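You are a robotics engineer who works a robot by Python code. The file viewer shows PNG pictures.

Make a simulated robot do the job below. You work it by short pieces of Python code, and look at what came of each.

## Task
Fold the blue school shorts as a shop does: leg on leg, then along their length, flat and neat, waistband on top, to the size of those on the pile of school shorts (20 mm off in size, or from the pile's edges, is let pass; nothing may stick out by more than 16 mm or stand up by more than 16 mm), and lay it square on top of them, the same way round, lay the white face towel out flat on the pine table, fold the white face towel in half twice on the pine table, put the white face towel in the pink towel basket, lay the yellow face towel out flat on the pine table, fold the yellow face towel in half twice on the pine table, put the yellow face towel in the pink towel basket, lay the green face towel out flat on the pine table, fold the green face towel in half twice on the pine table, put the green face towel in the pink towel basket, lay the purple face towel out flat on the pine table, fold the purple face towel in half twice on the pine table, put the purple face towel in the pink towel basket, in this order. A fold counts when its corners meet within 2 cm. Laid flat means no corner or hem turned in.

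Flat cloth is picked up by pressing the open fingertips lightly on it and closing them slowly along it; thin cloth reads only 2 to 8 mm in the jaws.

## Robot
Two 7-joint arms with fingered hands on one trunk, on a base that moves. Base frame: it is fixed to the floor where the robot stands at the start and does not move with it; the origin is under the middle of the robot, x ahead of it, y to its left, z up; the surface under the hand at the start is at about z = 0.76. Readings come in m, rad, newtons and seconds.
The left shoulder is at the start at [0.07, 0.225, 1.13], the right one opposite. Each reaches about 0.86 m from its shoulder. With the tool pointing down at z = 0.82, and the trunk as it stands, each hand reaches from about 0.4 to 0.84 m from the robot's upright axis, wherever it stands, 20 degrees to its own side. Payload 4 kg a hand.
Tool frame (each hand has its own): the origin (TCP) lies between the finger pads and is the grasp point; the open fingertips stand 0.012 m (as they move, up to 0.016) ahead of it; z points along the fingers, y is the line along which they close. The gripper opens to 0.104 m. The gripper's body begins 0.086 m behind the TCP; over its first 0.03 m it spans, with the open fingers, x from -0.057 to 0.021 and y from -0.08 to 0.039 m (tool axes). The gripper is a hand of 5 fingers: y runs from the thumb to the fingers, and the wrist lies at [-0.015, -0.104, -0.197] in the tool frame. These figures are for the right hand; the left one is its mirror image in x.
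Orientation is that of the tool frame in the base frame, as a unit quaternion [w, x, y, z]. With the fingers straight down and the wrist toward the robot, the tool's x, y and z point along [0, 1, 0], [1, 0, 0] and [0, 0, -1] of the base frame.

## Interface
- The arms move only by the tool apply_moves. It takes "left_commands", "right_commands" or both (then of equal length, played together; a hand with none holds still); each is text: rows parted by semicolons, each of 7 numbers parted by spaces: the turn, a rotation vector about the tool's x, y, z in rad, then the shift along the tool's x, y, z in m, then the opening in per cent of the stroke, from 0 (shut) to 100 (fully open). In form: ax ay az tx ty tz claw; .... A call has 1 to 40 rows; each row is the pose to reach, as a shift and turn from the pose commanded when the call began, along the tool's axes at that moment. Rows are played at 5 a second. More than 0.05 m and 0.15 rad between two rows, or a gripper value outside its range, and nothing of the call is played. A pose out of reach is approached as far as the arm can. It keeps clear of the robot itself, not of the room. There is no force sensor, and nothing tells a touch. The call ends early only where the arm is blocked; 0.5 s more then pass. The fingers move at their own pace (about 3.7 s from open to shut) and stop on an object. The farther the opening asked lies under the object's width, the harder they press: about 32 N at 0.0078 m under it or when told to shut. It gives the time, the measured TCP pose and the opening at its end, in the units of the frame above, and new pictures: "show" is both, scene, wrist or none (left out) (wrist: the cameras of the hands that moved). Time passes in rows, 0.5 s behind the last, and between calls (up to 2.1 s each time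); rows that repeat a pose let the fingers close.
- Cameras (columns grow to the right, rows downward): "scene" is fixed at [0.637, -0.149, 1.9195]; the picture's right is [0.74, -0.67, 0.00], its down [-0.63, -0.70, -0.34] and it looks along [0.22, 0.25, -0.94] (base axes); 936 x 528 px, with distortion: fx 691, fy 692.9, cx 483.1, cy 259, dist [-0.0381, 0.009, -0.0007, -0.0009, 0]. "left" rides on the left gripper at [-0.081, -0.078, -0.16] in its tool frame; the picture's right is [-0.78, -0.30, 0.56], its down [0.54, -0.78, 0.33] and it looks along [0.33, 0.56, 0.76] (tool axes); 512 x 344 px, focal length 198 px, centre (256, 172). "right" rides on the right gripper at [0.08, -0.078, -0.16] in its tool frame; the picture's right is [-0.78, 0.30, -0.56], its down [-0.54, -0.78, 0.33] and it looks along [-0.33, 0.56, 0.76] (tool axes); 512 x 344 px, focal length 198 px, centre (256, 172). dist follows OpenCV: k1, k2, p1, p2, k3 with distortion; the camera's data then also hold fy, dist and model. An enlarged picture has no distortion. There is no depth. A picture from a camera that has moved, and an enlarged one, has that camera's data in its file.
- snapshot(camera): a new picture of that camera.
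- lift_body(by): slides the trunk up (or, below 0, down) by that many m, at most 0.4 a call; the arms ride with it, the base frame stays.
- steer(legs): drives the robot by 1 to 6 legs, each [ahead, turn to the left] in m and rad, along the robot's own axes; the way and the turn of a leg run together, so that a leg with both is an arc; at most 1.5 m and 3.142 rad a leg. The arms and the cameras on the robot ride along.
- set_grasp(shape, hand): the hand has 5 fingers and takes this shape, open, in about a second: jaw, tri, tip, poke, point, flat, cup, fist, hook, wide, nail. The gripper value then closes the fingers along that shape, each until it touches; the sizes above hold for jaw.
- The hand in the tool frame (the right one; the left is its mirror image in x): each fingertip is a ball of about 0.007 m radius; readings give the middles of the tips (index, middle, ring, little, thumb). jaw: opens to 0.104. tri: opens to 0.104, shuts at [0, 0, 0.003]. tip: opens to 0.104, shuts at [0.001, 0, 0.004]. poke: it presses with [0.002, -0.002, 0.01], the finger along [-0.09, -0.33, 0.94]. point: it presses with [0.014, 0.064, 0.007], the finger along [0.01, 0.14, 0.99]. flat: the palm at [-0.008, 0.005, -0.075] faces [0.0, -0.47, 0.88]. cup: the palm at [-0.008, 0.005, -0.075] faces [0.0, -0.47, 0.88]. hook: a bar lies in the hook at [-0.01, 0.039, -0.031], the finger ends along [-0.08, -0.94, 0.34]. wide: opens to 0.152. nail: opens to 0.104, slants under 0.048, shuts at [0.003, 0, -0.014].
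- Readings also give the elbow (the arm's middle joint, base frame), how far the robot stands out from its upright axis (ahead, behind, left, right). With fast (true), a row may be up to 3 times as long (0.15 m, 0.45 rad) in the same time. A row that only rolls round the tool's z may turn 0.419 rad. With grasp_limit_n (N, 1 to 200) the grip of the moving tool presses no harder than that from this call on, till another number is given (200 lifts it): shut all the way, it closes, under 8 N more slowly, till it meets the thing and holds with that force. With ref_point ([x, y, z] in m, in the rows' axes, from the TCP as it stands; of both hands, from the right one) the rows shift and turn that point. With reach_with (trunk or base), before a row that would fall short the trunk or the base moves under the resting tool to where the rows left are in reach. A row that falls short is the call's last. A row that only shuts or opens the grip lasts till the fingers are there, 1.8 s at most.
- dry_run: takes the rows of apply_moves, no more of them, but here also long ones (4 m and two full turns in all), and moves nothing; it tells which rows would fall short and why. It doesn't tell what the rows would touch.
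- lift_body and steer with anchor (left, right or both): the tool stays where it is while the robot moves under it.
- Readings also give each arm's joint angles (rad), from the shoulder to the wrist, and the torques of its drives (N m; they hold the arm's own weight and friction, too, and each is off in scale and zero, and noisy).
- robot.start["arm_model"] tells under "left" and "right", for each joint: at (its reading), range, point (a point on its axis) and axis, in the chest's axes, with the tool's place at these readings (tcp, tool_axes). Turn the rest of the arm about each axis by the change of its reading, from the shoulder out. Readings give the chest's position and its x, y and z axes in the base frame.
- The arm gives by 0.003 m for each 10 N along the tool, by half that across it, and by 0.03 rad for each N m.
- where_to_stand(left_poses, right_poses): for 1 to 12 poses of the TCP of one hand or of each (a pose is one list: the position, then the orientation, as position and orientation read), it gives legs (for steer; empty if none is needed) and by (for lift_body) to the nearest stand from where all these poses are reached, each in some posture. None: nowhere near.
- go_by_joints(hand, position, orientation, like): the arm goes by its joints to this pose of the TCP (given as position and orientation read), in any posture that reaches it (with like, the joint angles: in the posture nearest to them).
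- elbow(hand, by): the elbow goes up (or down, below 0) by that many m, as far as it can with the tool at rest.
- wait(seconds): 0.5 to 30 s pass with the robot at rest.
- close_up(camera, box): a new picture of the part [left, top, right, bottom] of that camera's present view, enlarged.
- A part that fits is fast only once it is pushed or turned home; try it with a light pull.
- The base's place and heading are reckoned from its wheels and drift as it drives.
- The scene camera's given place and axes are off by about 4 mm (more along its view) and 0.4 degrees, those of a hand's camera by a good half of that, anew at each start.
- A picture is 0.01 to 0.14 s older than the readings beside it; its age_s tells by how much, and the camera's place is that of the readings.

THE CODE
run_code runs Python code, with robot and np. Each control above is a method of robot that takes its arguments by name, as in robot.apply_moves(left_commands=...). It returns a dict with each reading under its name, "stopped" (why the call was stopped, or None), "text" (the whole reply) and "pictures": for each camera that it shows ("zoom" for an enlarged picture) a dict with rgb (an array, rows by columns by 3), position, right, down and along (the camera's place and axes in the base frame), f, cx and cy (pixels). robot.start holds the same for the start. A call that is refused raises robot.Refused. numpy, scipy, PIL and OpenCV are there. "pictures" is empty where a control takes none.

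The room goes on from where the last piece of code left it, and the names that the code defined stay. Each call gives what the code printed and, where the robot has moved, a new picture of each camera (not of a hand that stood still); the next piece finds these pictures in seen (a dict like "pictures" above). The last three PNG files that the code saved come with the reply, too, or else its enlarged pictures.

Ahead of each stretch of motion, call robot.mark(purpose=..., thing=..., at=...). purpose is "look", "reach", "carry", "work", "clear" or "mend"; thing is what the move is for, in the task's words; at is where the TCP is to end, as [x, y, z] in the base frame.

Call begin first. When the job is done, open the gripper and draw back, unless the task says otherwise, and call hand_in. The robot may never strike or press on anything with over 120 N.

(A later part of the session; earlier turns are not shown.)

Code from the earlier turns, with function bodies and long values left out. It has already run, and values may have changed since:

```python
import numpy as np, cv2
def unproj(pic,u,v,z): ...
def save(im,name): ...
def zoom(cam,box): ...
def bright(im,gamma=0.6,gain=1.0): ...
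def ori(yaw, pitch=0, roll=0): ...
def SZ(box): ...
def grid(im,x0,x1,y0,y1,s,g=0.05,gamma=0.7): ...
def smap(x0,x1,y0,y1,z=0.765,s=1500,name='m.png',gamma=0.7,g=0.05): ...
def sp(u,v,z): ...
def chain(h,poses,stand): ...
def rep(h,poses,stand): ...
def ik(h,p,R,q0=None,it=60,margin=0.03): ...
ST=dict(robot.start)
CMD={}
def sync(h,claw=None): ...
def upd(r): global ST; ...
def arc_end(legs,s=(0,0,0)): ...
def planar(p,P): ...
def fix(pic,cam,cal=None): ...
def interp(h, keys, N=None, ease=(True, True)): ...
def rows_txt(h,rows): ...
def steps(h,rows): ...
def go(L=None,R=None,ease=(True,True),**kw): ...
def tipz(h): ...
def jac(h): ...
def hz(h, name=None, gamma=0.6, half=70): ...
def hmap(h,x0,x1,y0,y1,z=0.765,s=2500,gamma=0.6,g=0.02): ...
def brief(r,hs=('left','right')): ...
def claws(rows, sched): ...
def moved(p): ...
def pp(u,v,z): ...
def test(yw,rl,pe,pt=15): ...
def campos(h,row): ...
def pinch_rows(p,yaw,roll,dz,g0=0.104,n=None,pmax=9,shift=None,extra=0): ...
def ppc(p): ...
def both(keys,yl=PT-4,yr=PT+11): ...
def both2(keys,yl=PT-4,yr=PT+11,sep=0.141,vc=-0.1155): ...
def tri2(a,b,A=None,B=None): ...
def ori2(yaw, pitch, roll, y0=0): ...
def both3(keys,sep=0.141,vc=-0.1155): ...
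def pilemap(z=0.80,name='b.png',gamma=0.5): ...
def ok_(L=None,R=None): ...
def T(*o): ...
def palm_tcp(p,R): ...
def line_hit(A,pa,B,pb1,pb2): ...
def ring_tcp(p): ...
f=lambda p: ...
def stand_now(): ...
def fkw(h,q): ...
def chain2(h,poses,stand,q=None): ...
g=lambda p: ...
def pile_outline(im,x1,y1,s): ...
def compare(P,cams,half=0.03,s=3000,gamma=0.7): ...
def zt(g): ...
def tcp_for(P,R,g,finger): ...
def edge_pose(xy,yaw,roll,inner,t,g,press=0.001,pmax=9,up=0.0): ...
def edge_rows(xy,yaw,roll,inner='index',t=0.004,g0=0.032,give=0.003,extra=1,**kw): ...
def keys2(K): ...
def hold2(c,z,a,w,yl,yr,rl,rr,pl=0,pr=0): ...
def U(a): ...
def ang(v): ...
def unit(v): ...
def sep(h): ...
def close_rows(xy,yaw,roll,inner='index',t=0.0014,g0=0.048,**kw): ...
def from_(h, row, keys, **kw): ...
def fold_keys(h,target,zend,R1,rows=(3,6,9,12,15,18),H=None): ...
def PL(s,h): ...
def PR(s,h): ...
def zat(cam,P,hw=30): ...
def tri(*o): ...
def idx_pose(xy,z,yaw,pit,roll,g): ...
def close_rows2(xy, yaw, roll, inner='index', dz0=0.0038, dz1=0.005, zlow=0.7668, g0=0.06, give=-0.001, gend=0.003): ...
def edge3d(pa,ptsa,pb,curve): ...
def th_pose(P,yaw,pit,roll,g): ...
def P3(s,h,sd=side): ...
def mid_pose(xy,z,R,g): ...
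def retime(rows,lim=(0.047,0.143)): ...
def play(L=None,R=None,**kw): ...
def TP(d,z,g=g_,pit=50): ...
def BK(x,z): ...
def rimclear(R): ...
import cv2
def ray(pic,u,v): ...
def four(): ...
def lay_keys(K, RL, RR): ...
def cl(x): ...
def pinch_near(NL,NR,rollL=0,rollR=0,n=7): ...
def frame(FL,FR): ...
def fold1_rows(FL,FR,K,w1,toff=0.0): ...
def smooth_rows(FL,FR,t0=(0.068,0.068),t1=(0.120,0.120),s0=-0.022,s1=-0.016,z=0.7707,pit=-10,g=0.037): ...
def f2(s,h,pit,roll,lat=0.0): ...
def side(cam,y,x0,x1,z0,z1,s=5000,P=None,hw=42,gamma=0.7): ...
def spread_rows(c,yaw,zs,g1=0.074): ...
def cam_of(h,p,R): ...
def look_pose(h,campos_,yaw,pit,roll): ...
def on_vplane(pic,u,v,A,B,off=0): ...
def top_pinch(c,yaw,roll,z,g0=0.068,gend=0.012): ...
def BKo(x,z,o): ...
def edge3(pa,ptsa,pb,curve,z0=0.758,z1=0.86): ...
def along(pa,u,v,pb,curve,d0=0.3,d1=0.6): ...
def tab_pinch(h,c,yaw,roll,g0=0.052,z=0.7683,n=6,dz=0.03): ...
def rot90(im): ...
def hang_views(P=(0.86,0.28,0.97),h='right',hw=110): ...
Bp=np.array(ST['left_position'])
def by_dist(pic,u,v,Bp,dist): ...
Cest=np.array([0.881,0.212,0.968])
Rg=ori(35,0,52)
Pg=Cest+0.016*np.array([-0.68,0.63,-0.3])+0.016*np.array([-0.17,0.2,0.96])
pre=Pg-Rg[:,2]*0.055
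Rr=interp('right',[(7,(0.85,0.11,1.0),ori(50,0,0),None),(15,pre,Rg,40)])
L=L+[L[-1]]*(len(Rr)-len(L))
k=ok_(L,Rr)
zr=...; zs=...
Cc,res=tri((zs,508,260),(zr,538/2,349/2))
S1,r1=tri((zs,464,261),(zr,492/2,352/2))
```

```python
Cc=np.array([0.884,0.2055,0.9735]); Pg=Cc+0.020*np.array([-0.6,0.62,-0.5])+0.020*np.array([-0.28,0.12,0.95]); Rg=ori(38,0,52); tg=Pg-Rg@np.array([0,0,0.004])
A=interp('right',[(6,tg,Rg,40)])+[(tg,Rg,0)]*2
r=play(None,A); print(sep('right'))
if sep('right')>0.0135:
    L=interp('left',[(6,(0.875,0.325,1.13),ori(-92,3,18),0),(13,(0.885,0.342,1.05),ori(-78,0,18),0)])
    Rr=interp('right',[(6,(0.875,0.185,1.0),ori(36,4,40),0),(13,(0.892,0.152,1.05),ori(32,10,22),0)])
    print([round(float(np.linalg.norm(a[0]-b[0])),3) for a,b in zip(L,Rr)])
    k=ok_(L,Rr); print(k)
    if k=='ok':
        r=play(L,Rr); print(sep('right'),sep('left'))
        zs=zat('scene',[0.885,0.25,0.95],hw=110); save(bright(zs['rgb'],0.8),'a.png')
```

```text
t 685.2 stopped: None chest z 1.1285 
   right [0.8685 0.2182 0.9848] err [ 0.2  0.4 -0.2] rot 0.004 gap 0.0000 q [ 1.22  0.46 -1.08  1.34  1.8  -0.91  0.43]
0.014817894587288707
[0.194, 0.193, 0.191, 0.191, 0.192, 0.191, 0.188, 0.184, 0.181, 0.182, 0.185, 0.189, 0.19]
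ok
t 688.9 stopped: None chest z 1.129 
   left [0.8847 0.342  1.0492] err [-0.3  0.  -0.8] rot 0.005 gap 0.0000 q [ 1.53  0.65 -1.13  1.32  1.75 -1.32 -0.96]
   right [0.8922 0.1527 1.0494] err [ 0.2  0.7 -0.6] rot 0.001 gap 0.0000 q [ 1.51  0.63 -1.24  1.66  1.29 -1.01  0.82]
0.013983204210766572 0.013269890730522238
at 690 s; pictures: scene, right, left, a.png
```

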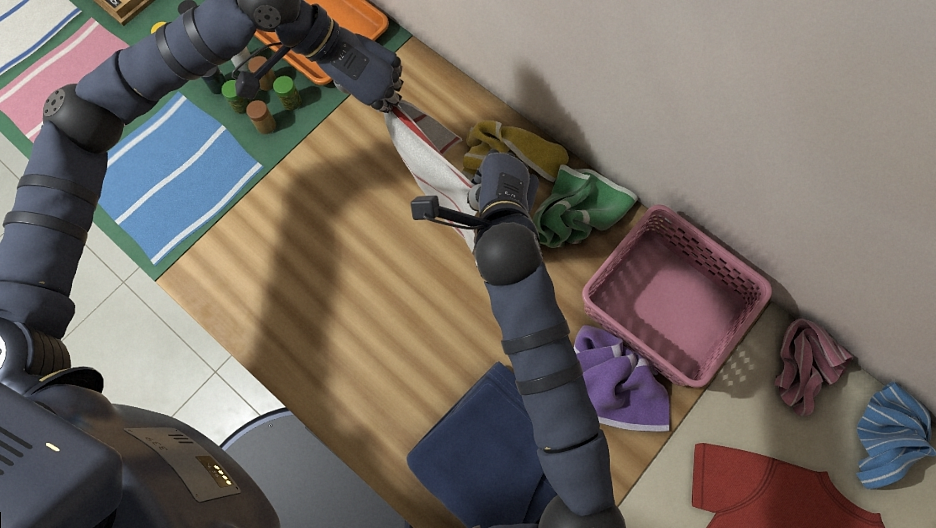

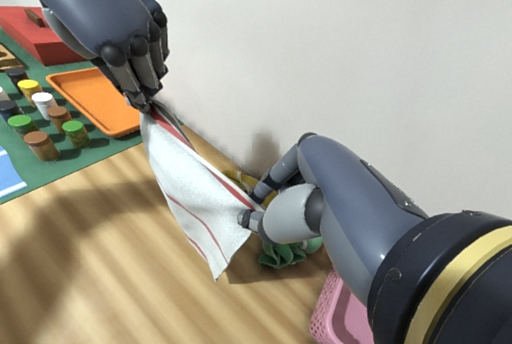

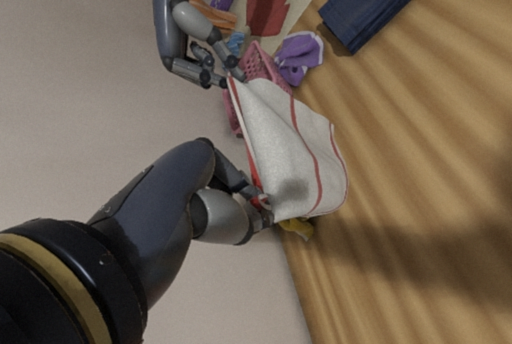

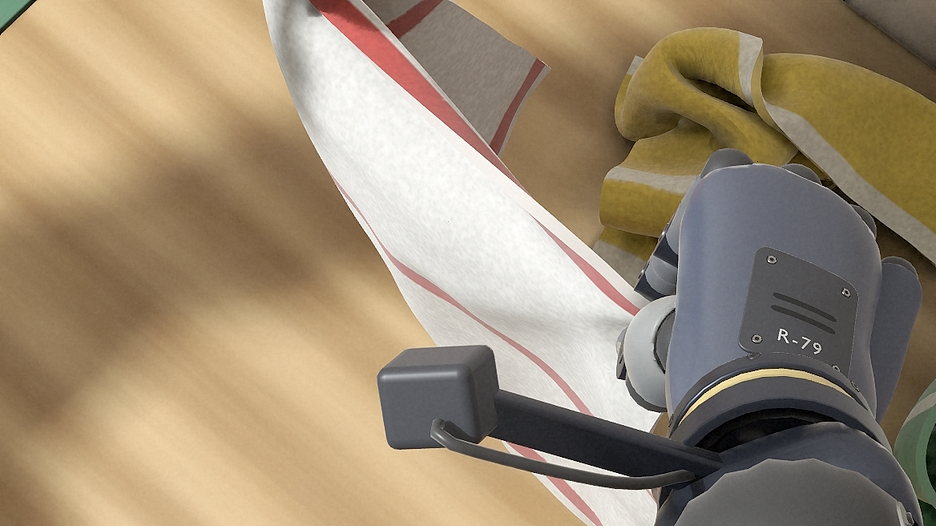

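```python
L=interp('left',[(11,(0.88,0.35,1.05),ori(8,8,-5),0)]); k=ok_(L,None); print(k)
r=play(L,None); print(sep('left'))
zs=zat('scene',[0.885,0.27,0.95],hw=110); save(bright(zs['rgb'],0.8),'a.png')
save(np.hstack([hz('left',half=45),bright(zat('right',[0.88,0.3,0.95],hw=90)['rgb'],0.8)]),'b.png')
```

```text
ok
t 694.6 stopped: None chest z 1.1266 
   left [0.88   0.3455 1.0503] err [ 0.  -4.5  0.3] rot 0.015 gap 0.0000 q [ 1.58  0.74 -1.27  1.73  1.03 -1.34  0.99]
0.011486078530116359
at 697 s; pictures: scene, left, a.png, b.png
```

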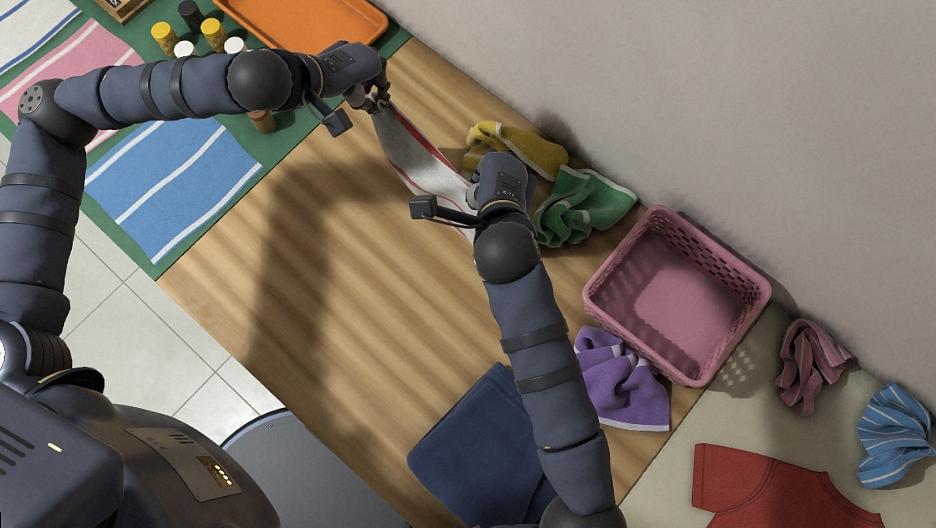

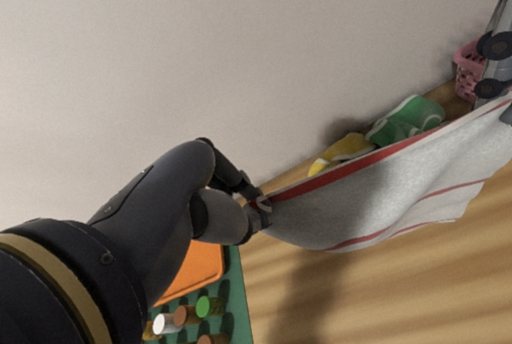

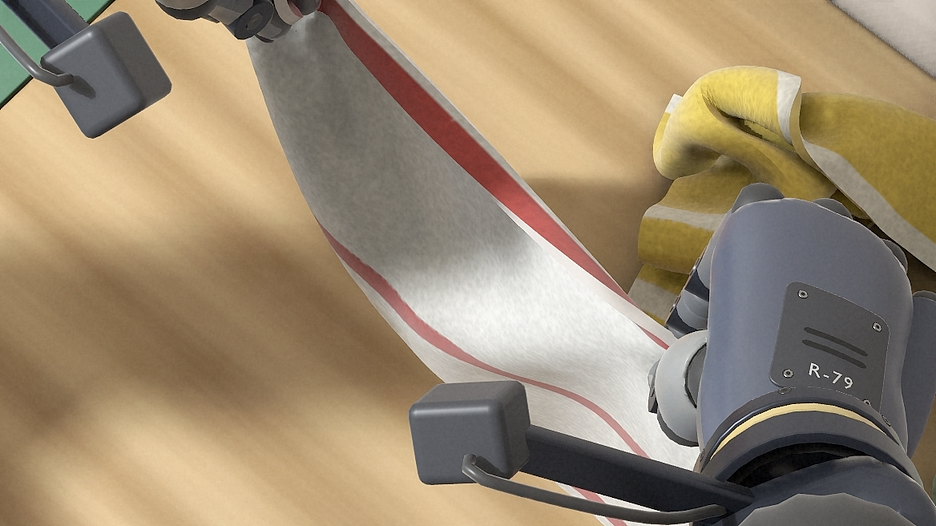

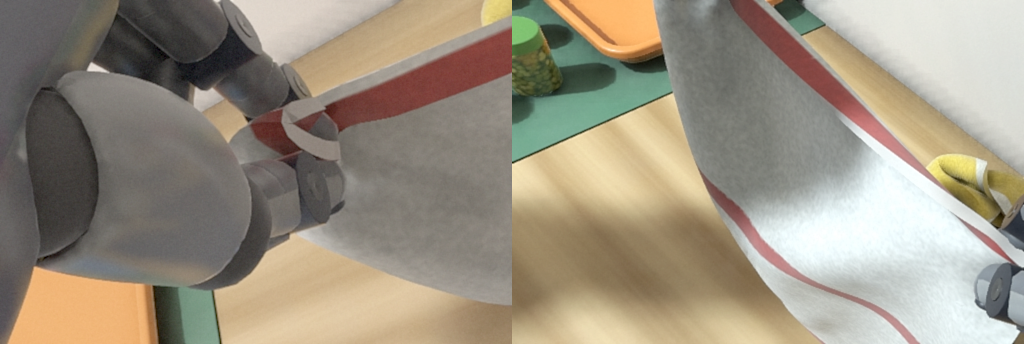

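```python
L=interp('left',[(5,(0.88,0.332,1.05),ori(22,8,-5),0)]); r=play(L,None); print(sep('left'),sep('right'))
zs=zat('scene',[0.885,0.3,0.95],hw=110); save(bright(zs['rgb'],0.8),'a.png')
save(np.hstack([hz('left',half=45),bright(zat('right',[0.88,0.3,0.95],hw=110)['rgb'],0.8)]),'b.png')
```

```text
t 700.6 stopped: None chest z 1.1266 
   left [0.8802 0.3318 1.05  ] err [ 0.2 -0.2  0. ] rot 0.005 gap 0.0000 q [ 1.61  0.63 -1.31  1.73  0.91 -1.54  1.28]
0.01274872542648872 0.013653937161126822
at 701 s; pictures: scene, left, a.png, b.png
```

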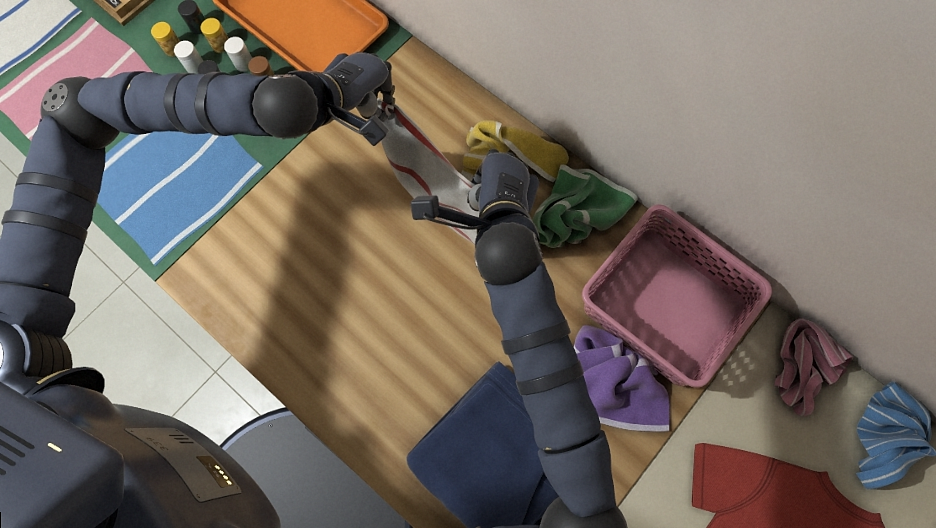

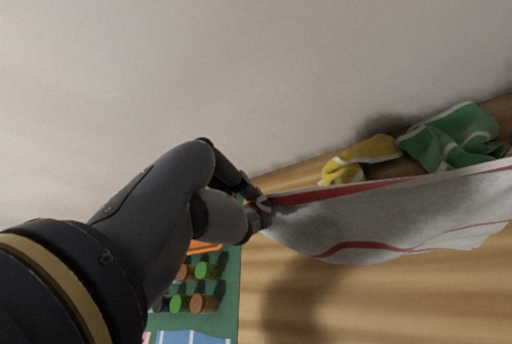

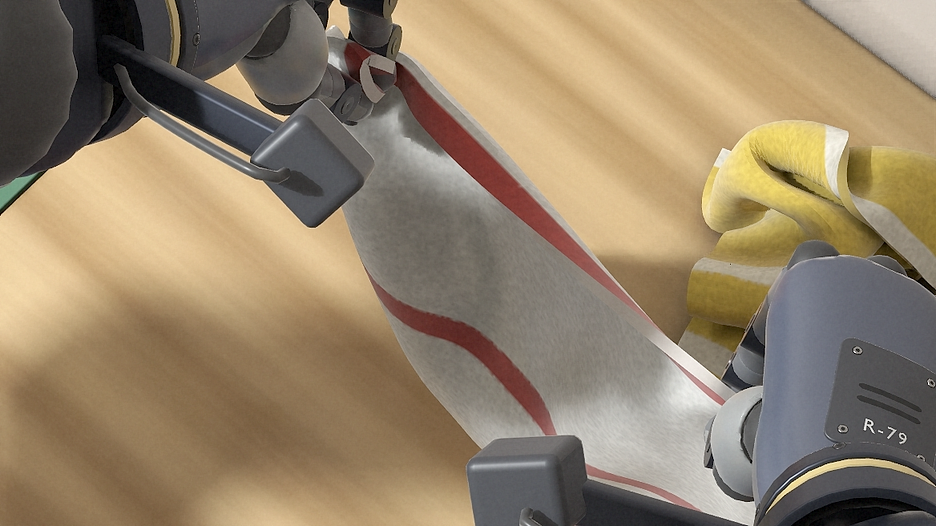

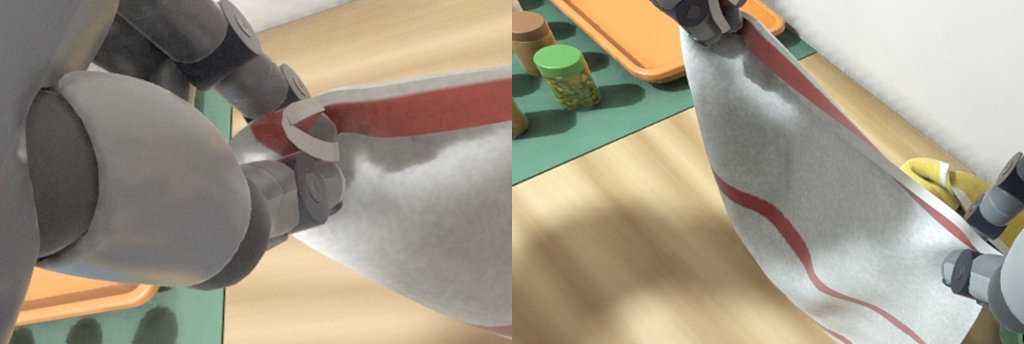

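```python
L=interp('left',[(8,(0.88,0.330,1.05),ori(78,-12,-8),0)]); k=ok_(L,None); print(k)
if k=='ok':
    r=play(L,None); print(sep('left'),sep('right'))
    zs=zat('scene',[0.885,0.3,0.95],hw=110); save(bright(zs['rgb'],0.8),'a.png')
    save(np.hstack([hz('left',half=45),bright(zat('right',[0.88,0.3,0.95],hw=110)['rgb'],0.8)]),'b.png')
```

```text
ok
t 703.2 stopped: None chest z 1.1309 
   left [0.88   0.3287 1.0503] err [ 0.  -1.3  0.3] rot 0.006 gap 0.0000 q [ 1.75  0.39 -1.44  1.32  1.22 -1.91  2.06]
0.011781341180018513 0.013653937161126822
at 704 s; pictures: scene, left, a.png, b.png
```

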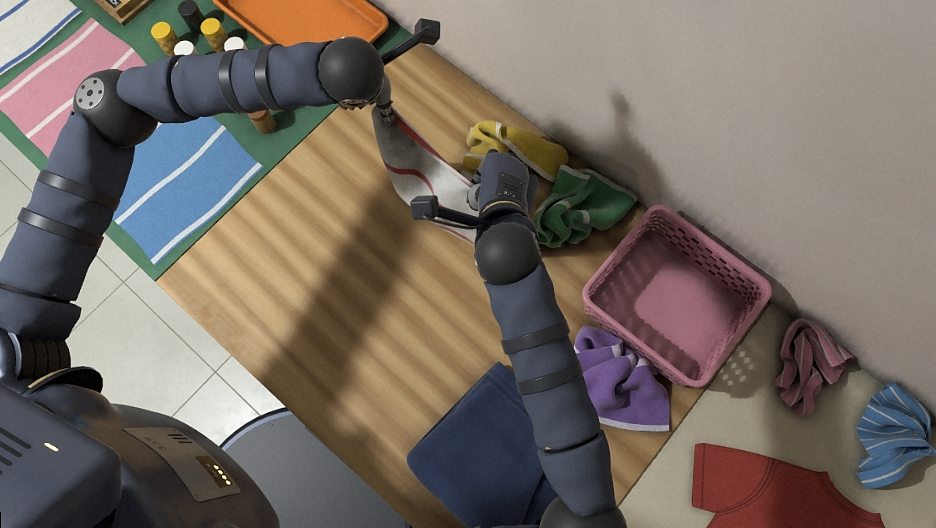

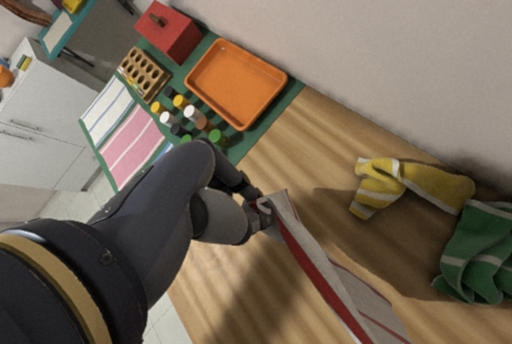

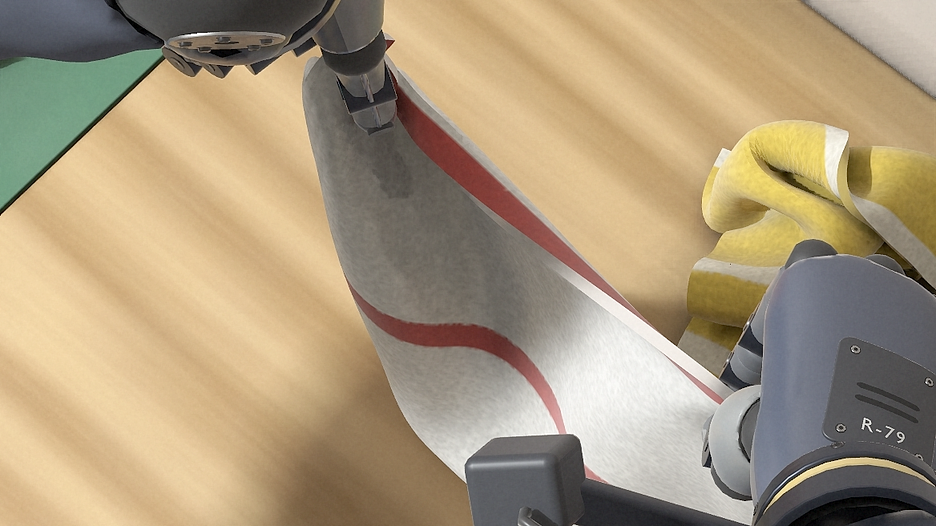

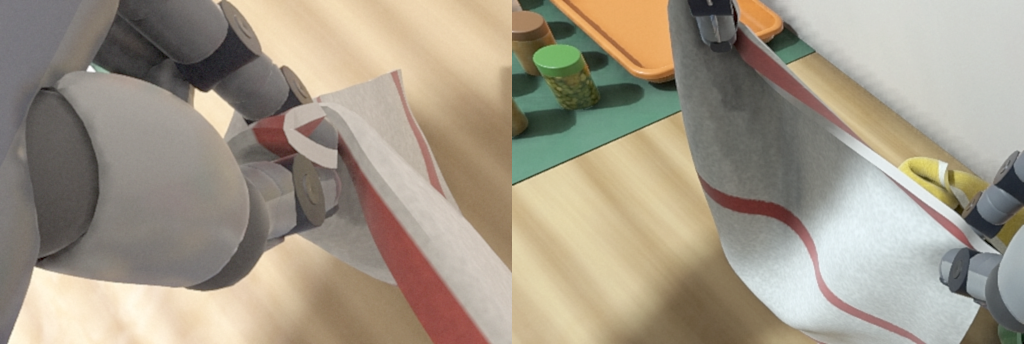

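```python
def clo(x,o): p=cl(x); return (p[0],p[1]+o)
o=-0.018; w=0.175
K=[(4,clo(0.90,o),1.032,96,w),(7,clo(0.905,o),1.006,99,w),(10,clo(0.862,o),0.982,99,w),(13,clo(0.80,o),0.937,99,w),(17,clo(0.722,o),0.868,99,w),(21,clo(0.662,o),0.818,99,w)]
kl,kr=lay_keys(K,None,None)
for i,(yl,pl_) in enumerate(((72,-12),(66,-12),(58,-12),(48,-12),(38,-13),(28,-14))): kl[i]=(kl[i][0],kl[i][1],ori(yl,pl_,-8),0)
for i,(yr,pr_,rr) in enumerate(((36,10,20),(40,10,16),(46,8,12),(52,6,10),(58,4,8),(62,2,8))): kr[i]=(kr[i][0],kr[i][1],ori(yr,pr_,rr),0)
L=interp('left',kl); Rr=interp('right',kr); k=ok_(L,Rr); print(k)
if k=='ok':
    robot.mark(purpose='mend',thing='white face towel',at=[0.66,0.21,0.818])
    r=play(L,Rr); print(sep('right'),sep('left'))
    smap(0.56,1.0,0.0,0.46,z=0.765,s=2000,name='a.png',g=0.05)
    save(np.hstack([hz('left',half=70),hz('right',half=70)]),'b.png')
```

```text
ok
t 708.7 stopped: None chest z 1.1286 
   left [0.648  0.2926 0.8185] err [-0.3 -0.5  0.5] rot 0.006 gap 0.0000 q [ 1.36  0.9  -1.73  2.35  0.82 -1.42  1.91]
   right [0.6753 0.1207 0.8173] err [-0.4  0.4 -0.7] rot 0.002 gap 0.0000 q [ 1.14  0.8  -1.52  2.2   0.92 -0.88  0.61]
0.013935924798878617 0.012382649151130786
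map: x=1.000-row/2000  y=0.460-col/2000
at 709 s; pictures: scene, right, left, a.png, b.png
```

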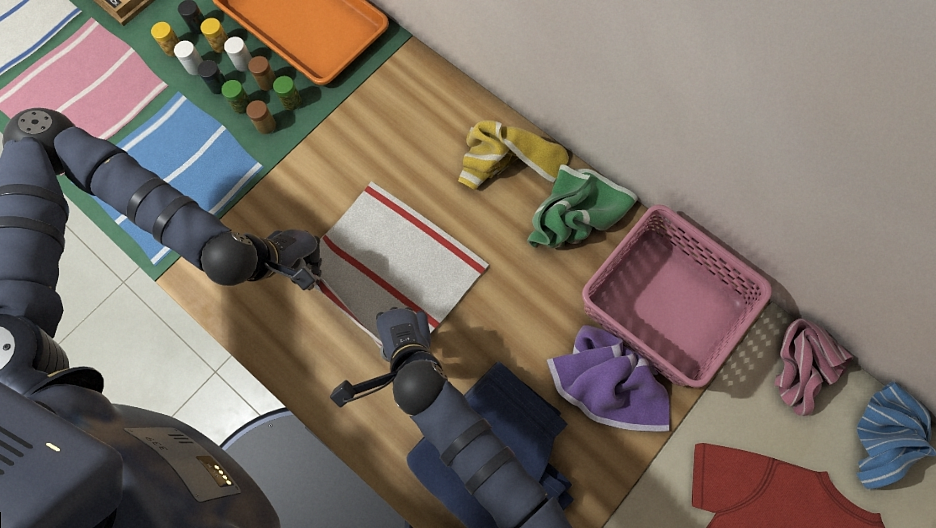

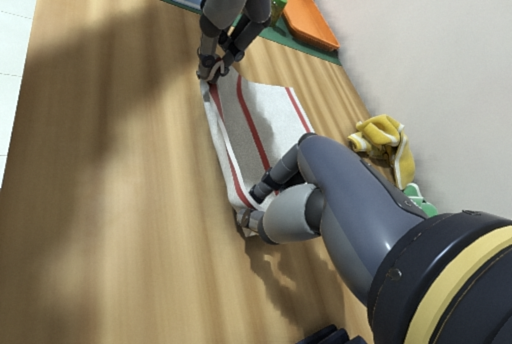

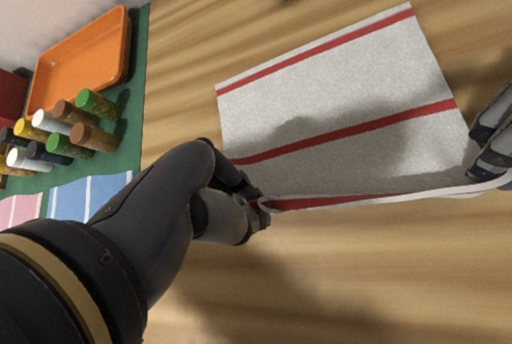

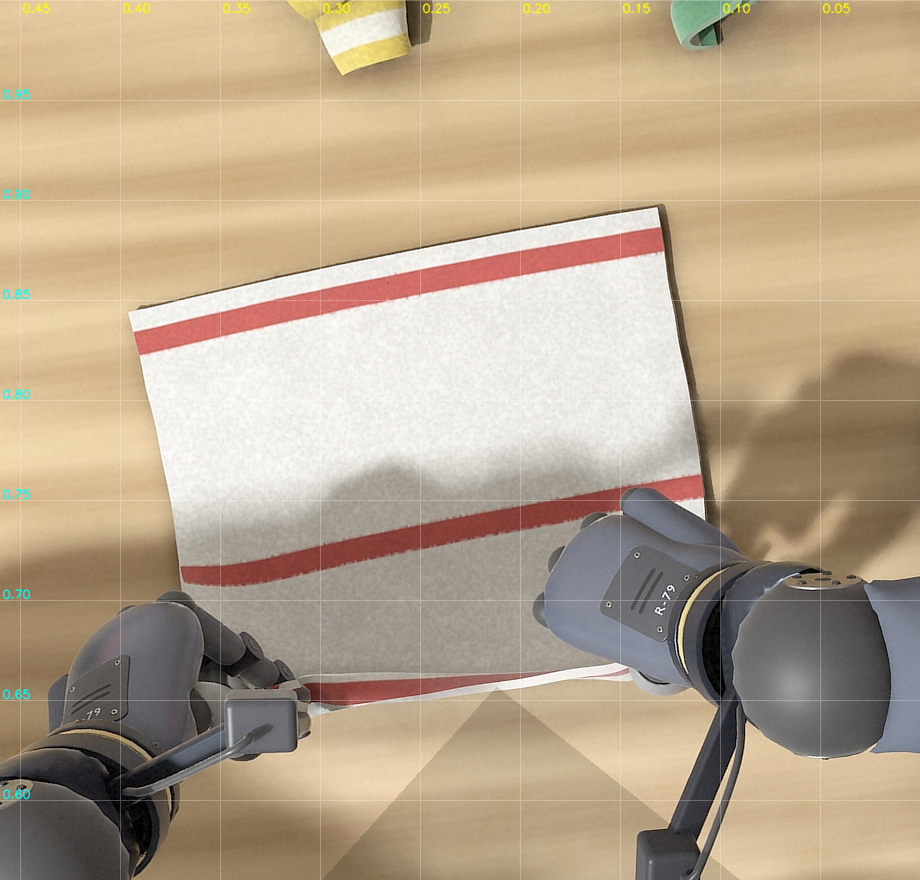

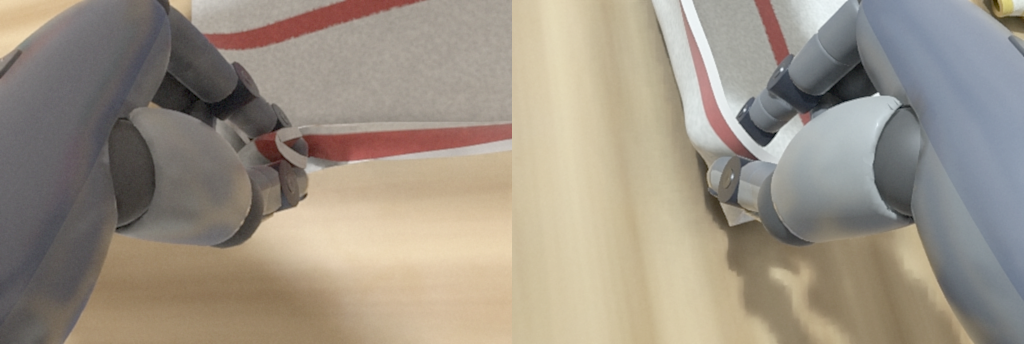

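```python
pl,pr=CMD['left'][0].copy(),CMD['right'][0].copy()
L=interp('left',[(4,pl+[-0.013,0.002,0.0],ori(22,-14,-8),None),(8,pl+[-0.020,0.012,0.018],ori(10,-14,-8),None)])
Rr=interp('right',[(4,pr+[-0.013,-0.002,0.0],None,None),(8,pr+[-0.02,-0.01,0.018],ori(72,0,4),None)])
L=claws(L,{1:46}); Rr=claws(Rr,{1:46}); k=ok_(L,Rr); print(k)
if k=='ok':
    robot.mark(purpose='clear',thing='white face towel',at=[0.63,0.22,0.83])
    r=play(L,Rr)
    smap(0.54,0.94,0.0,0.46,z=0.765,s=2000,name='a.png',g=0.05)
    save(np.hstack([hz('left',half=90),hz('right',half=90)]),'b.png')
```

```text
ok
t 710.8 stopped: None chest z 1.1297 
   left [0.6279 0.3049 0.8362] err [-0.4 -0.2  0.2] rot 0.004 gap 0.0483 q [ 1.43  1.04 -1.76  2.4   0.89 -1.24  1.54]
   right [0.6553 0.1107 0.8355] err [-0.4  0.4 -0.5] rot 0.005 gap 0.0479 q [ 1.22  0.81 -1.55  2.25  1.05 -0.92  0.43]
map: x=0.940-row/2000  y=0.460-col/2000
at 711 s; pictures: scene, right, left, a.png, b.png
```

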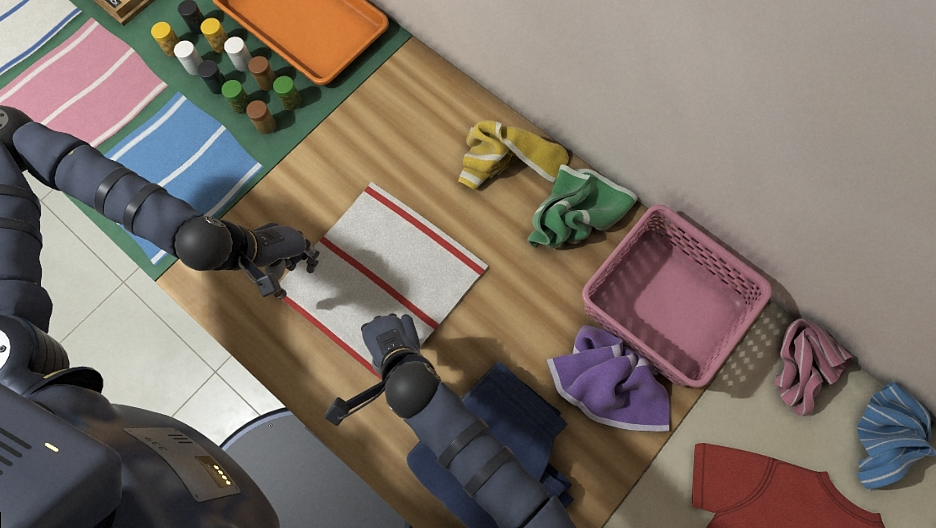

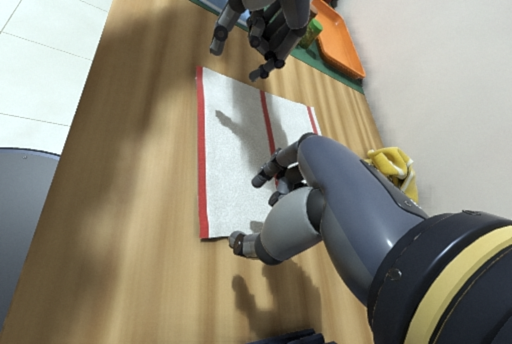

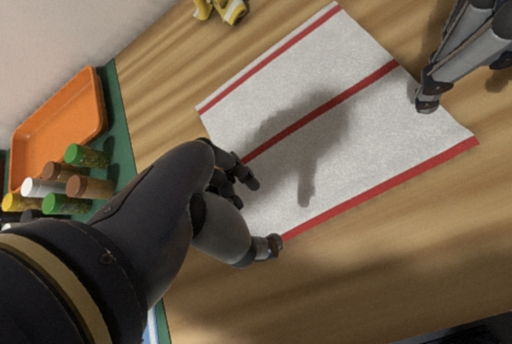

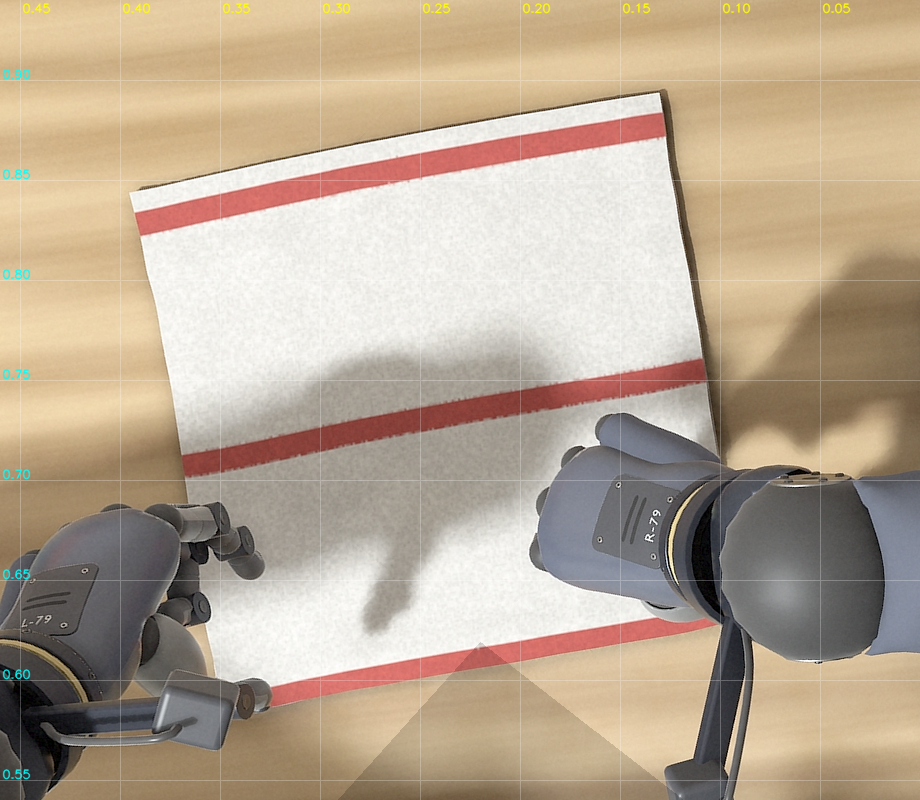

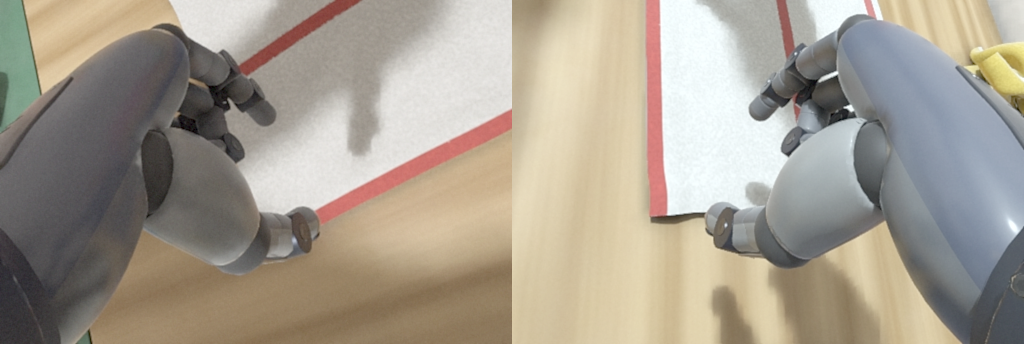

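```python
zr=zat('right',[0.63,0.085,0.765],hw=25); zl=zat('right',[0.582,0.348,0.765],hw=16)
save(np.hstack([bright(zl['rgb'],0.8),bright(zr['rgb'],0.8)]),'a.png')
```

```text
at 711 s; pictures: a.png
```

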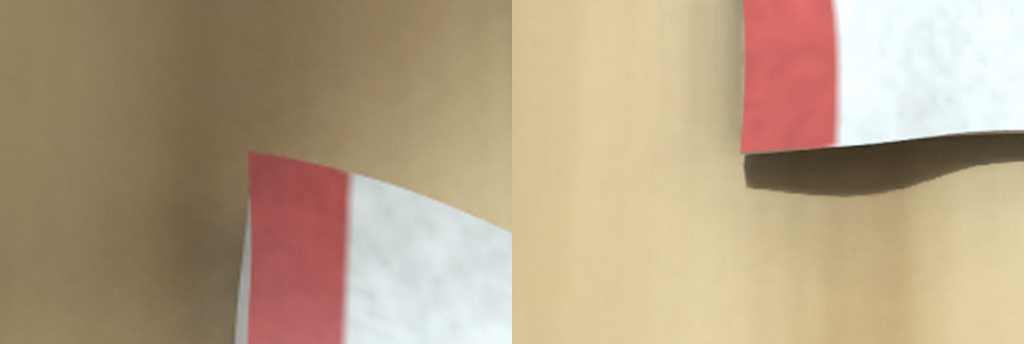

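```python
NL=unproj(zl,249,153,0.765)[:2]; NR=unproj(zr,741-512,153,0.765)[:2]; FL=np.array([0.844,0.395]); FR=np.array([0.894,0.130]); print(NL,NR,np.linalg.norm(NL-NR),ang(NL-NR),ang(FL-FR))
def pinch_near(NL,NR,rollL=0,rollR=0,n=7,viaL=None):
    a=ang(NL-NR); t=U(a); s=U(a-90); out={}
    for h,xy,yaw,roll in (('left',NL-0.047*t+0.021*s,a-180+14,rollL),('right',NR+0.047*t+0.021*s,a-14,rollR)):
        p0,R0_=edge_pose(xy,yaw,roll,'index',0.0014,0.048)
        A=interp(h,(viaL if (h=='left' and viaL) else [])+[(n-3,p0+[0,0,0.016],R0_,46),(n,p0,R0_,46)]); C=close_rows(xy,yaw,roll)
        out[h]=A+C+from_(h,C[-1],[(4,C[-1][0]+np.r_[0.008*s,0.028],None,0)])
    return out['left'],out['right']
L,Rr=pinch_near(NL,NR,rollL=-2,n=14,viaL=[(5,(0.615,0.325,0.825),ori(-28,-10,-8),46)])
k=ok_(L,Rr); print(k)
if k=='ok':
    robot.mark(purpose='reach',thing='white face towel',at=list((L[13][0]+Rr[13][0])/2))
    r=play(L,Rr); print(sep('left'),sep('right'),np.linalg.norm(CMD['left'][0]-CMD['right'][0]))
    smap(0.54,0.94,0.0,0.46,z=0.765,s=2000,name='a.png',g=0.05)
    save(np.hstack([hz('left',half=70),hz('right',half=70)]),'b.png')
```

```text
[0.5801 0.3504] [0.6265 0.0871] 0.2673748078870635 100.00274766931624 100.68491240000273
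ok
t 717.1 stopped: None chest z 1.1287 
   left [0.6129 0.317  0.8015] err [-0.5 -0.1  0.3] rot 0.003 gap 0.0000 q [ 1.44  1.21 -1.91  2.21  1.55 -0.61 -0.43]
   right [0.6459 0.1304 0.8013] err [-0.4  0.6  0.1] rot 0.004 gap 0.0000 q [ 1.2   0.74 -1.63  2.17  1.06 -0.82  0.17]
0.010817116066678772 0.016781835418094172 0.19016318792473835
map: x=0.940-row/2000  y=0.460-col/2000
at 717 s; pictures: scene, right, left, a.png, b.png
```

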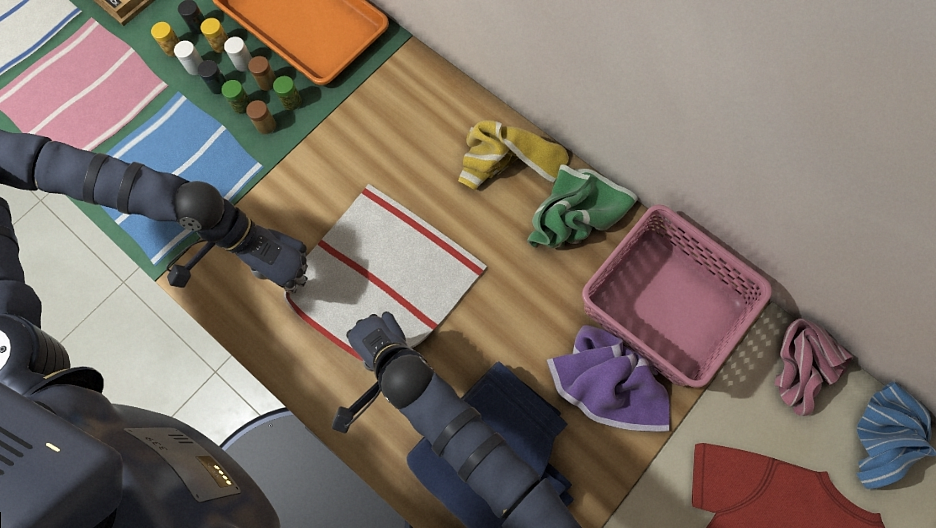

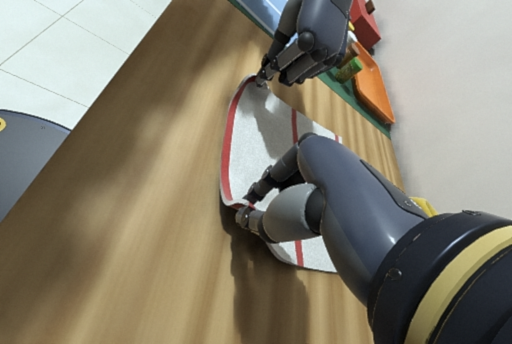

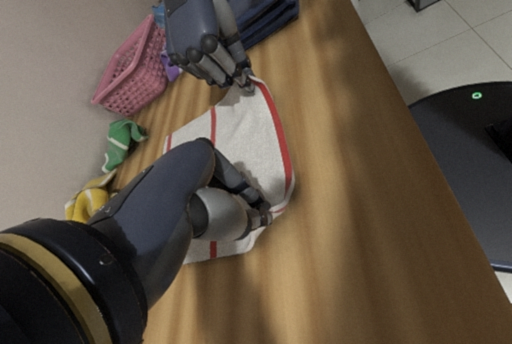

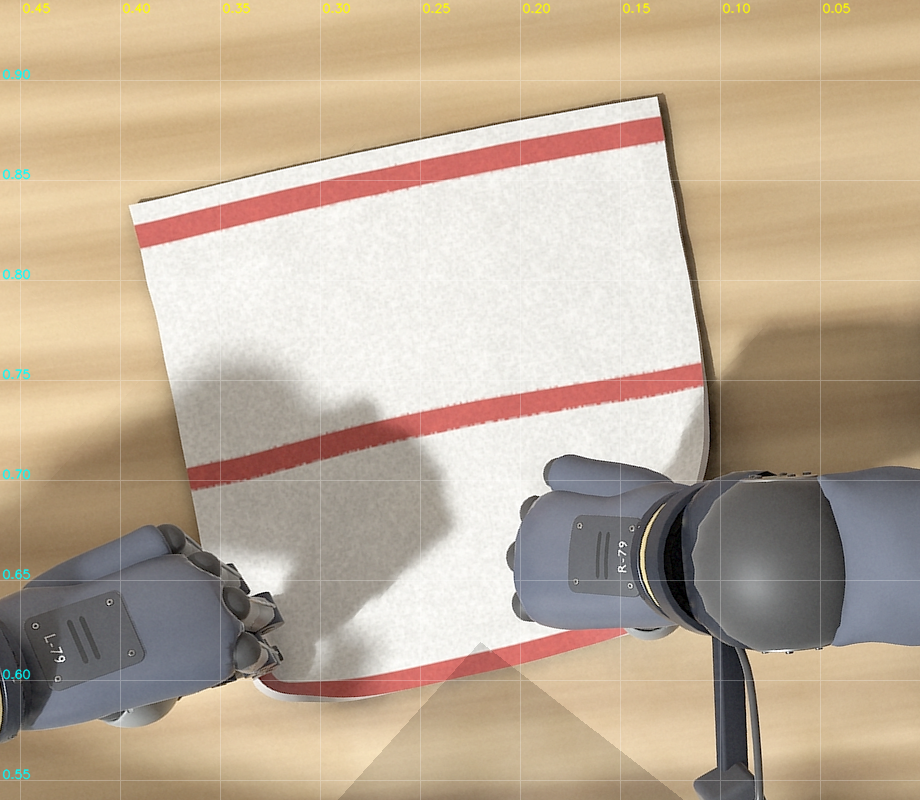

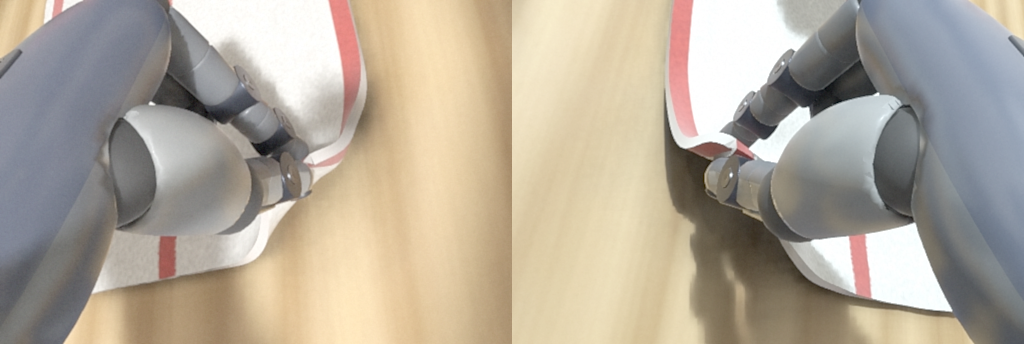

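```python
za=zat('right',[0.613,0.32,0.795],hw=34); zb=fix(zoom('left',[225,175,315,250]),'left')
save(np.hstack([cv2.resize(bright(za['rgb'],0.7),None,fx=1.5,fy=1.5),cv2.resize(bright(zb['rgb'],0.6),None,fx=1.5,fy=1.5)]),'a.png'); tipz('left')
```

```text
left tips [[0.6125, 0.3132, 0.7972], [0.6206, 0.3255, 0.8581], [0.6329, 0.3356, 0.8635], [0.6105, 0.3238, 0.7969]]
at 717 s; pictures: a.png
```

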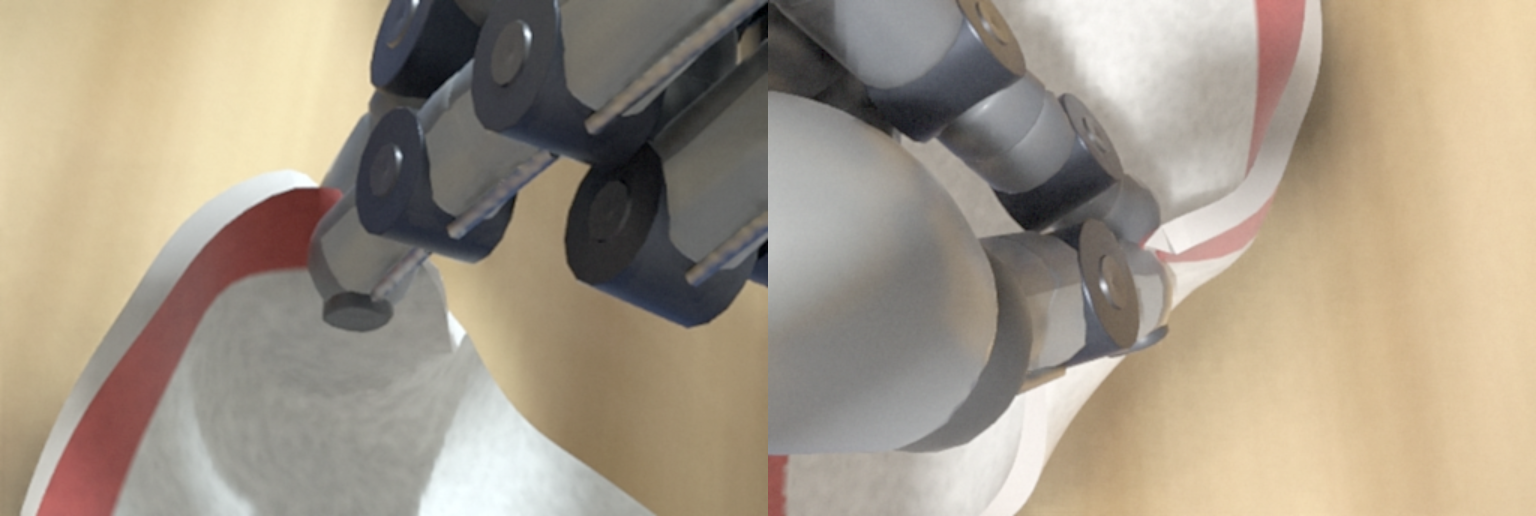

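```python
FL=np.array([0.838,0.395]); FR=np.array([0.892,0.131])
def fold1_rows2(FL,FR,K):
    # K: (row,s,h,f,(dsL,tL),(dsR,tR))
    O,a,s,t=frame(FL,FR); out=[]
    for i,(h,yaw,rl) in enumerate((('left',a-180+14,-37),('right',a-14,33))):
        out.append(interp(h,[(k[0],np.r_[O+(k[1]+k[4+i][0])*s+k[4+i][1]*t,0.765+k[2]],ori(yaw,0,rl*k[3]),0) for k in K]))
    return out
O,a,s,t=frame(FL,FR)
for h in ('left','right'): print(h,(CMD[h][0][:2]-O)@s,(CMD[h][0][:2]-O)@t)
K=[(3,-0.222,0.066,0.15,(-0.002,0.108),(0,-0.093)),(6,-0.185,0.099,0.4,(0.002,0.111),(0,-0.098)),(9,-0.145,0.112,0.65,(0.006,0.111),(-0.001,-0.103)),(12,-0.118,0.072,0.85,(0.010,0.110),(-0.002,-0.106)),(15,-0.087,0.047,1,(0.013,0.109),(-0.003,-0.107)),(18,-0.058,0.042,1,(0.014,0.109),(-0.003,-0.107))]
L,Rr=fold1_rows2(FL,FR,K); k=ok_(L,Rr); print(k)
if k=='ok':
    robot.mark(purpose='work',thing='white face towel',at=list((L[-1][0]+Rr[-1][0])/2))
    r=play(L,Rr); print(sep('left'),sep('right'))
    smap(0.66,0.94,0.06,0.44,z=0.769,s=2400,name='a.png',g=0.05)
    save(np.hstack([hz('left',half=110),hz('right',half=110)]),'b.png')
```

```text
left -0.23560820456864554 0.10341223014548634
right -0.24091952116355594 -0.08667676993369135
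ok
t 721.4 stopped: None chest z 1.129 
   left [0.7993 0.3603 0.8072] err [-0.7 -0.7  0.2] rot 0.004 gap 0.0000 q [ 1.3   0.49 -1.63  0.69  2.42 -1.51 -1.02]
   right [0.8259 0.1469 0.8068] err [-0.8  1.  -0.2] rot 0.003 gap 0.0000 q [ 1.22  0.27 -1.39  0.81  2.12 -1.38 -0.8 ]
0.011923925528113635 0.016311345744603665
map: x=0.940-row/2400  y=0.440-col/2400
at 722 s; pictures: scene, right, left, a.png, b.png
```

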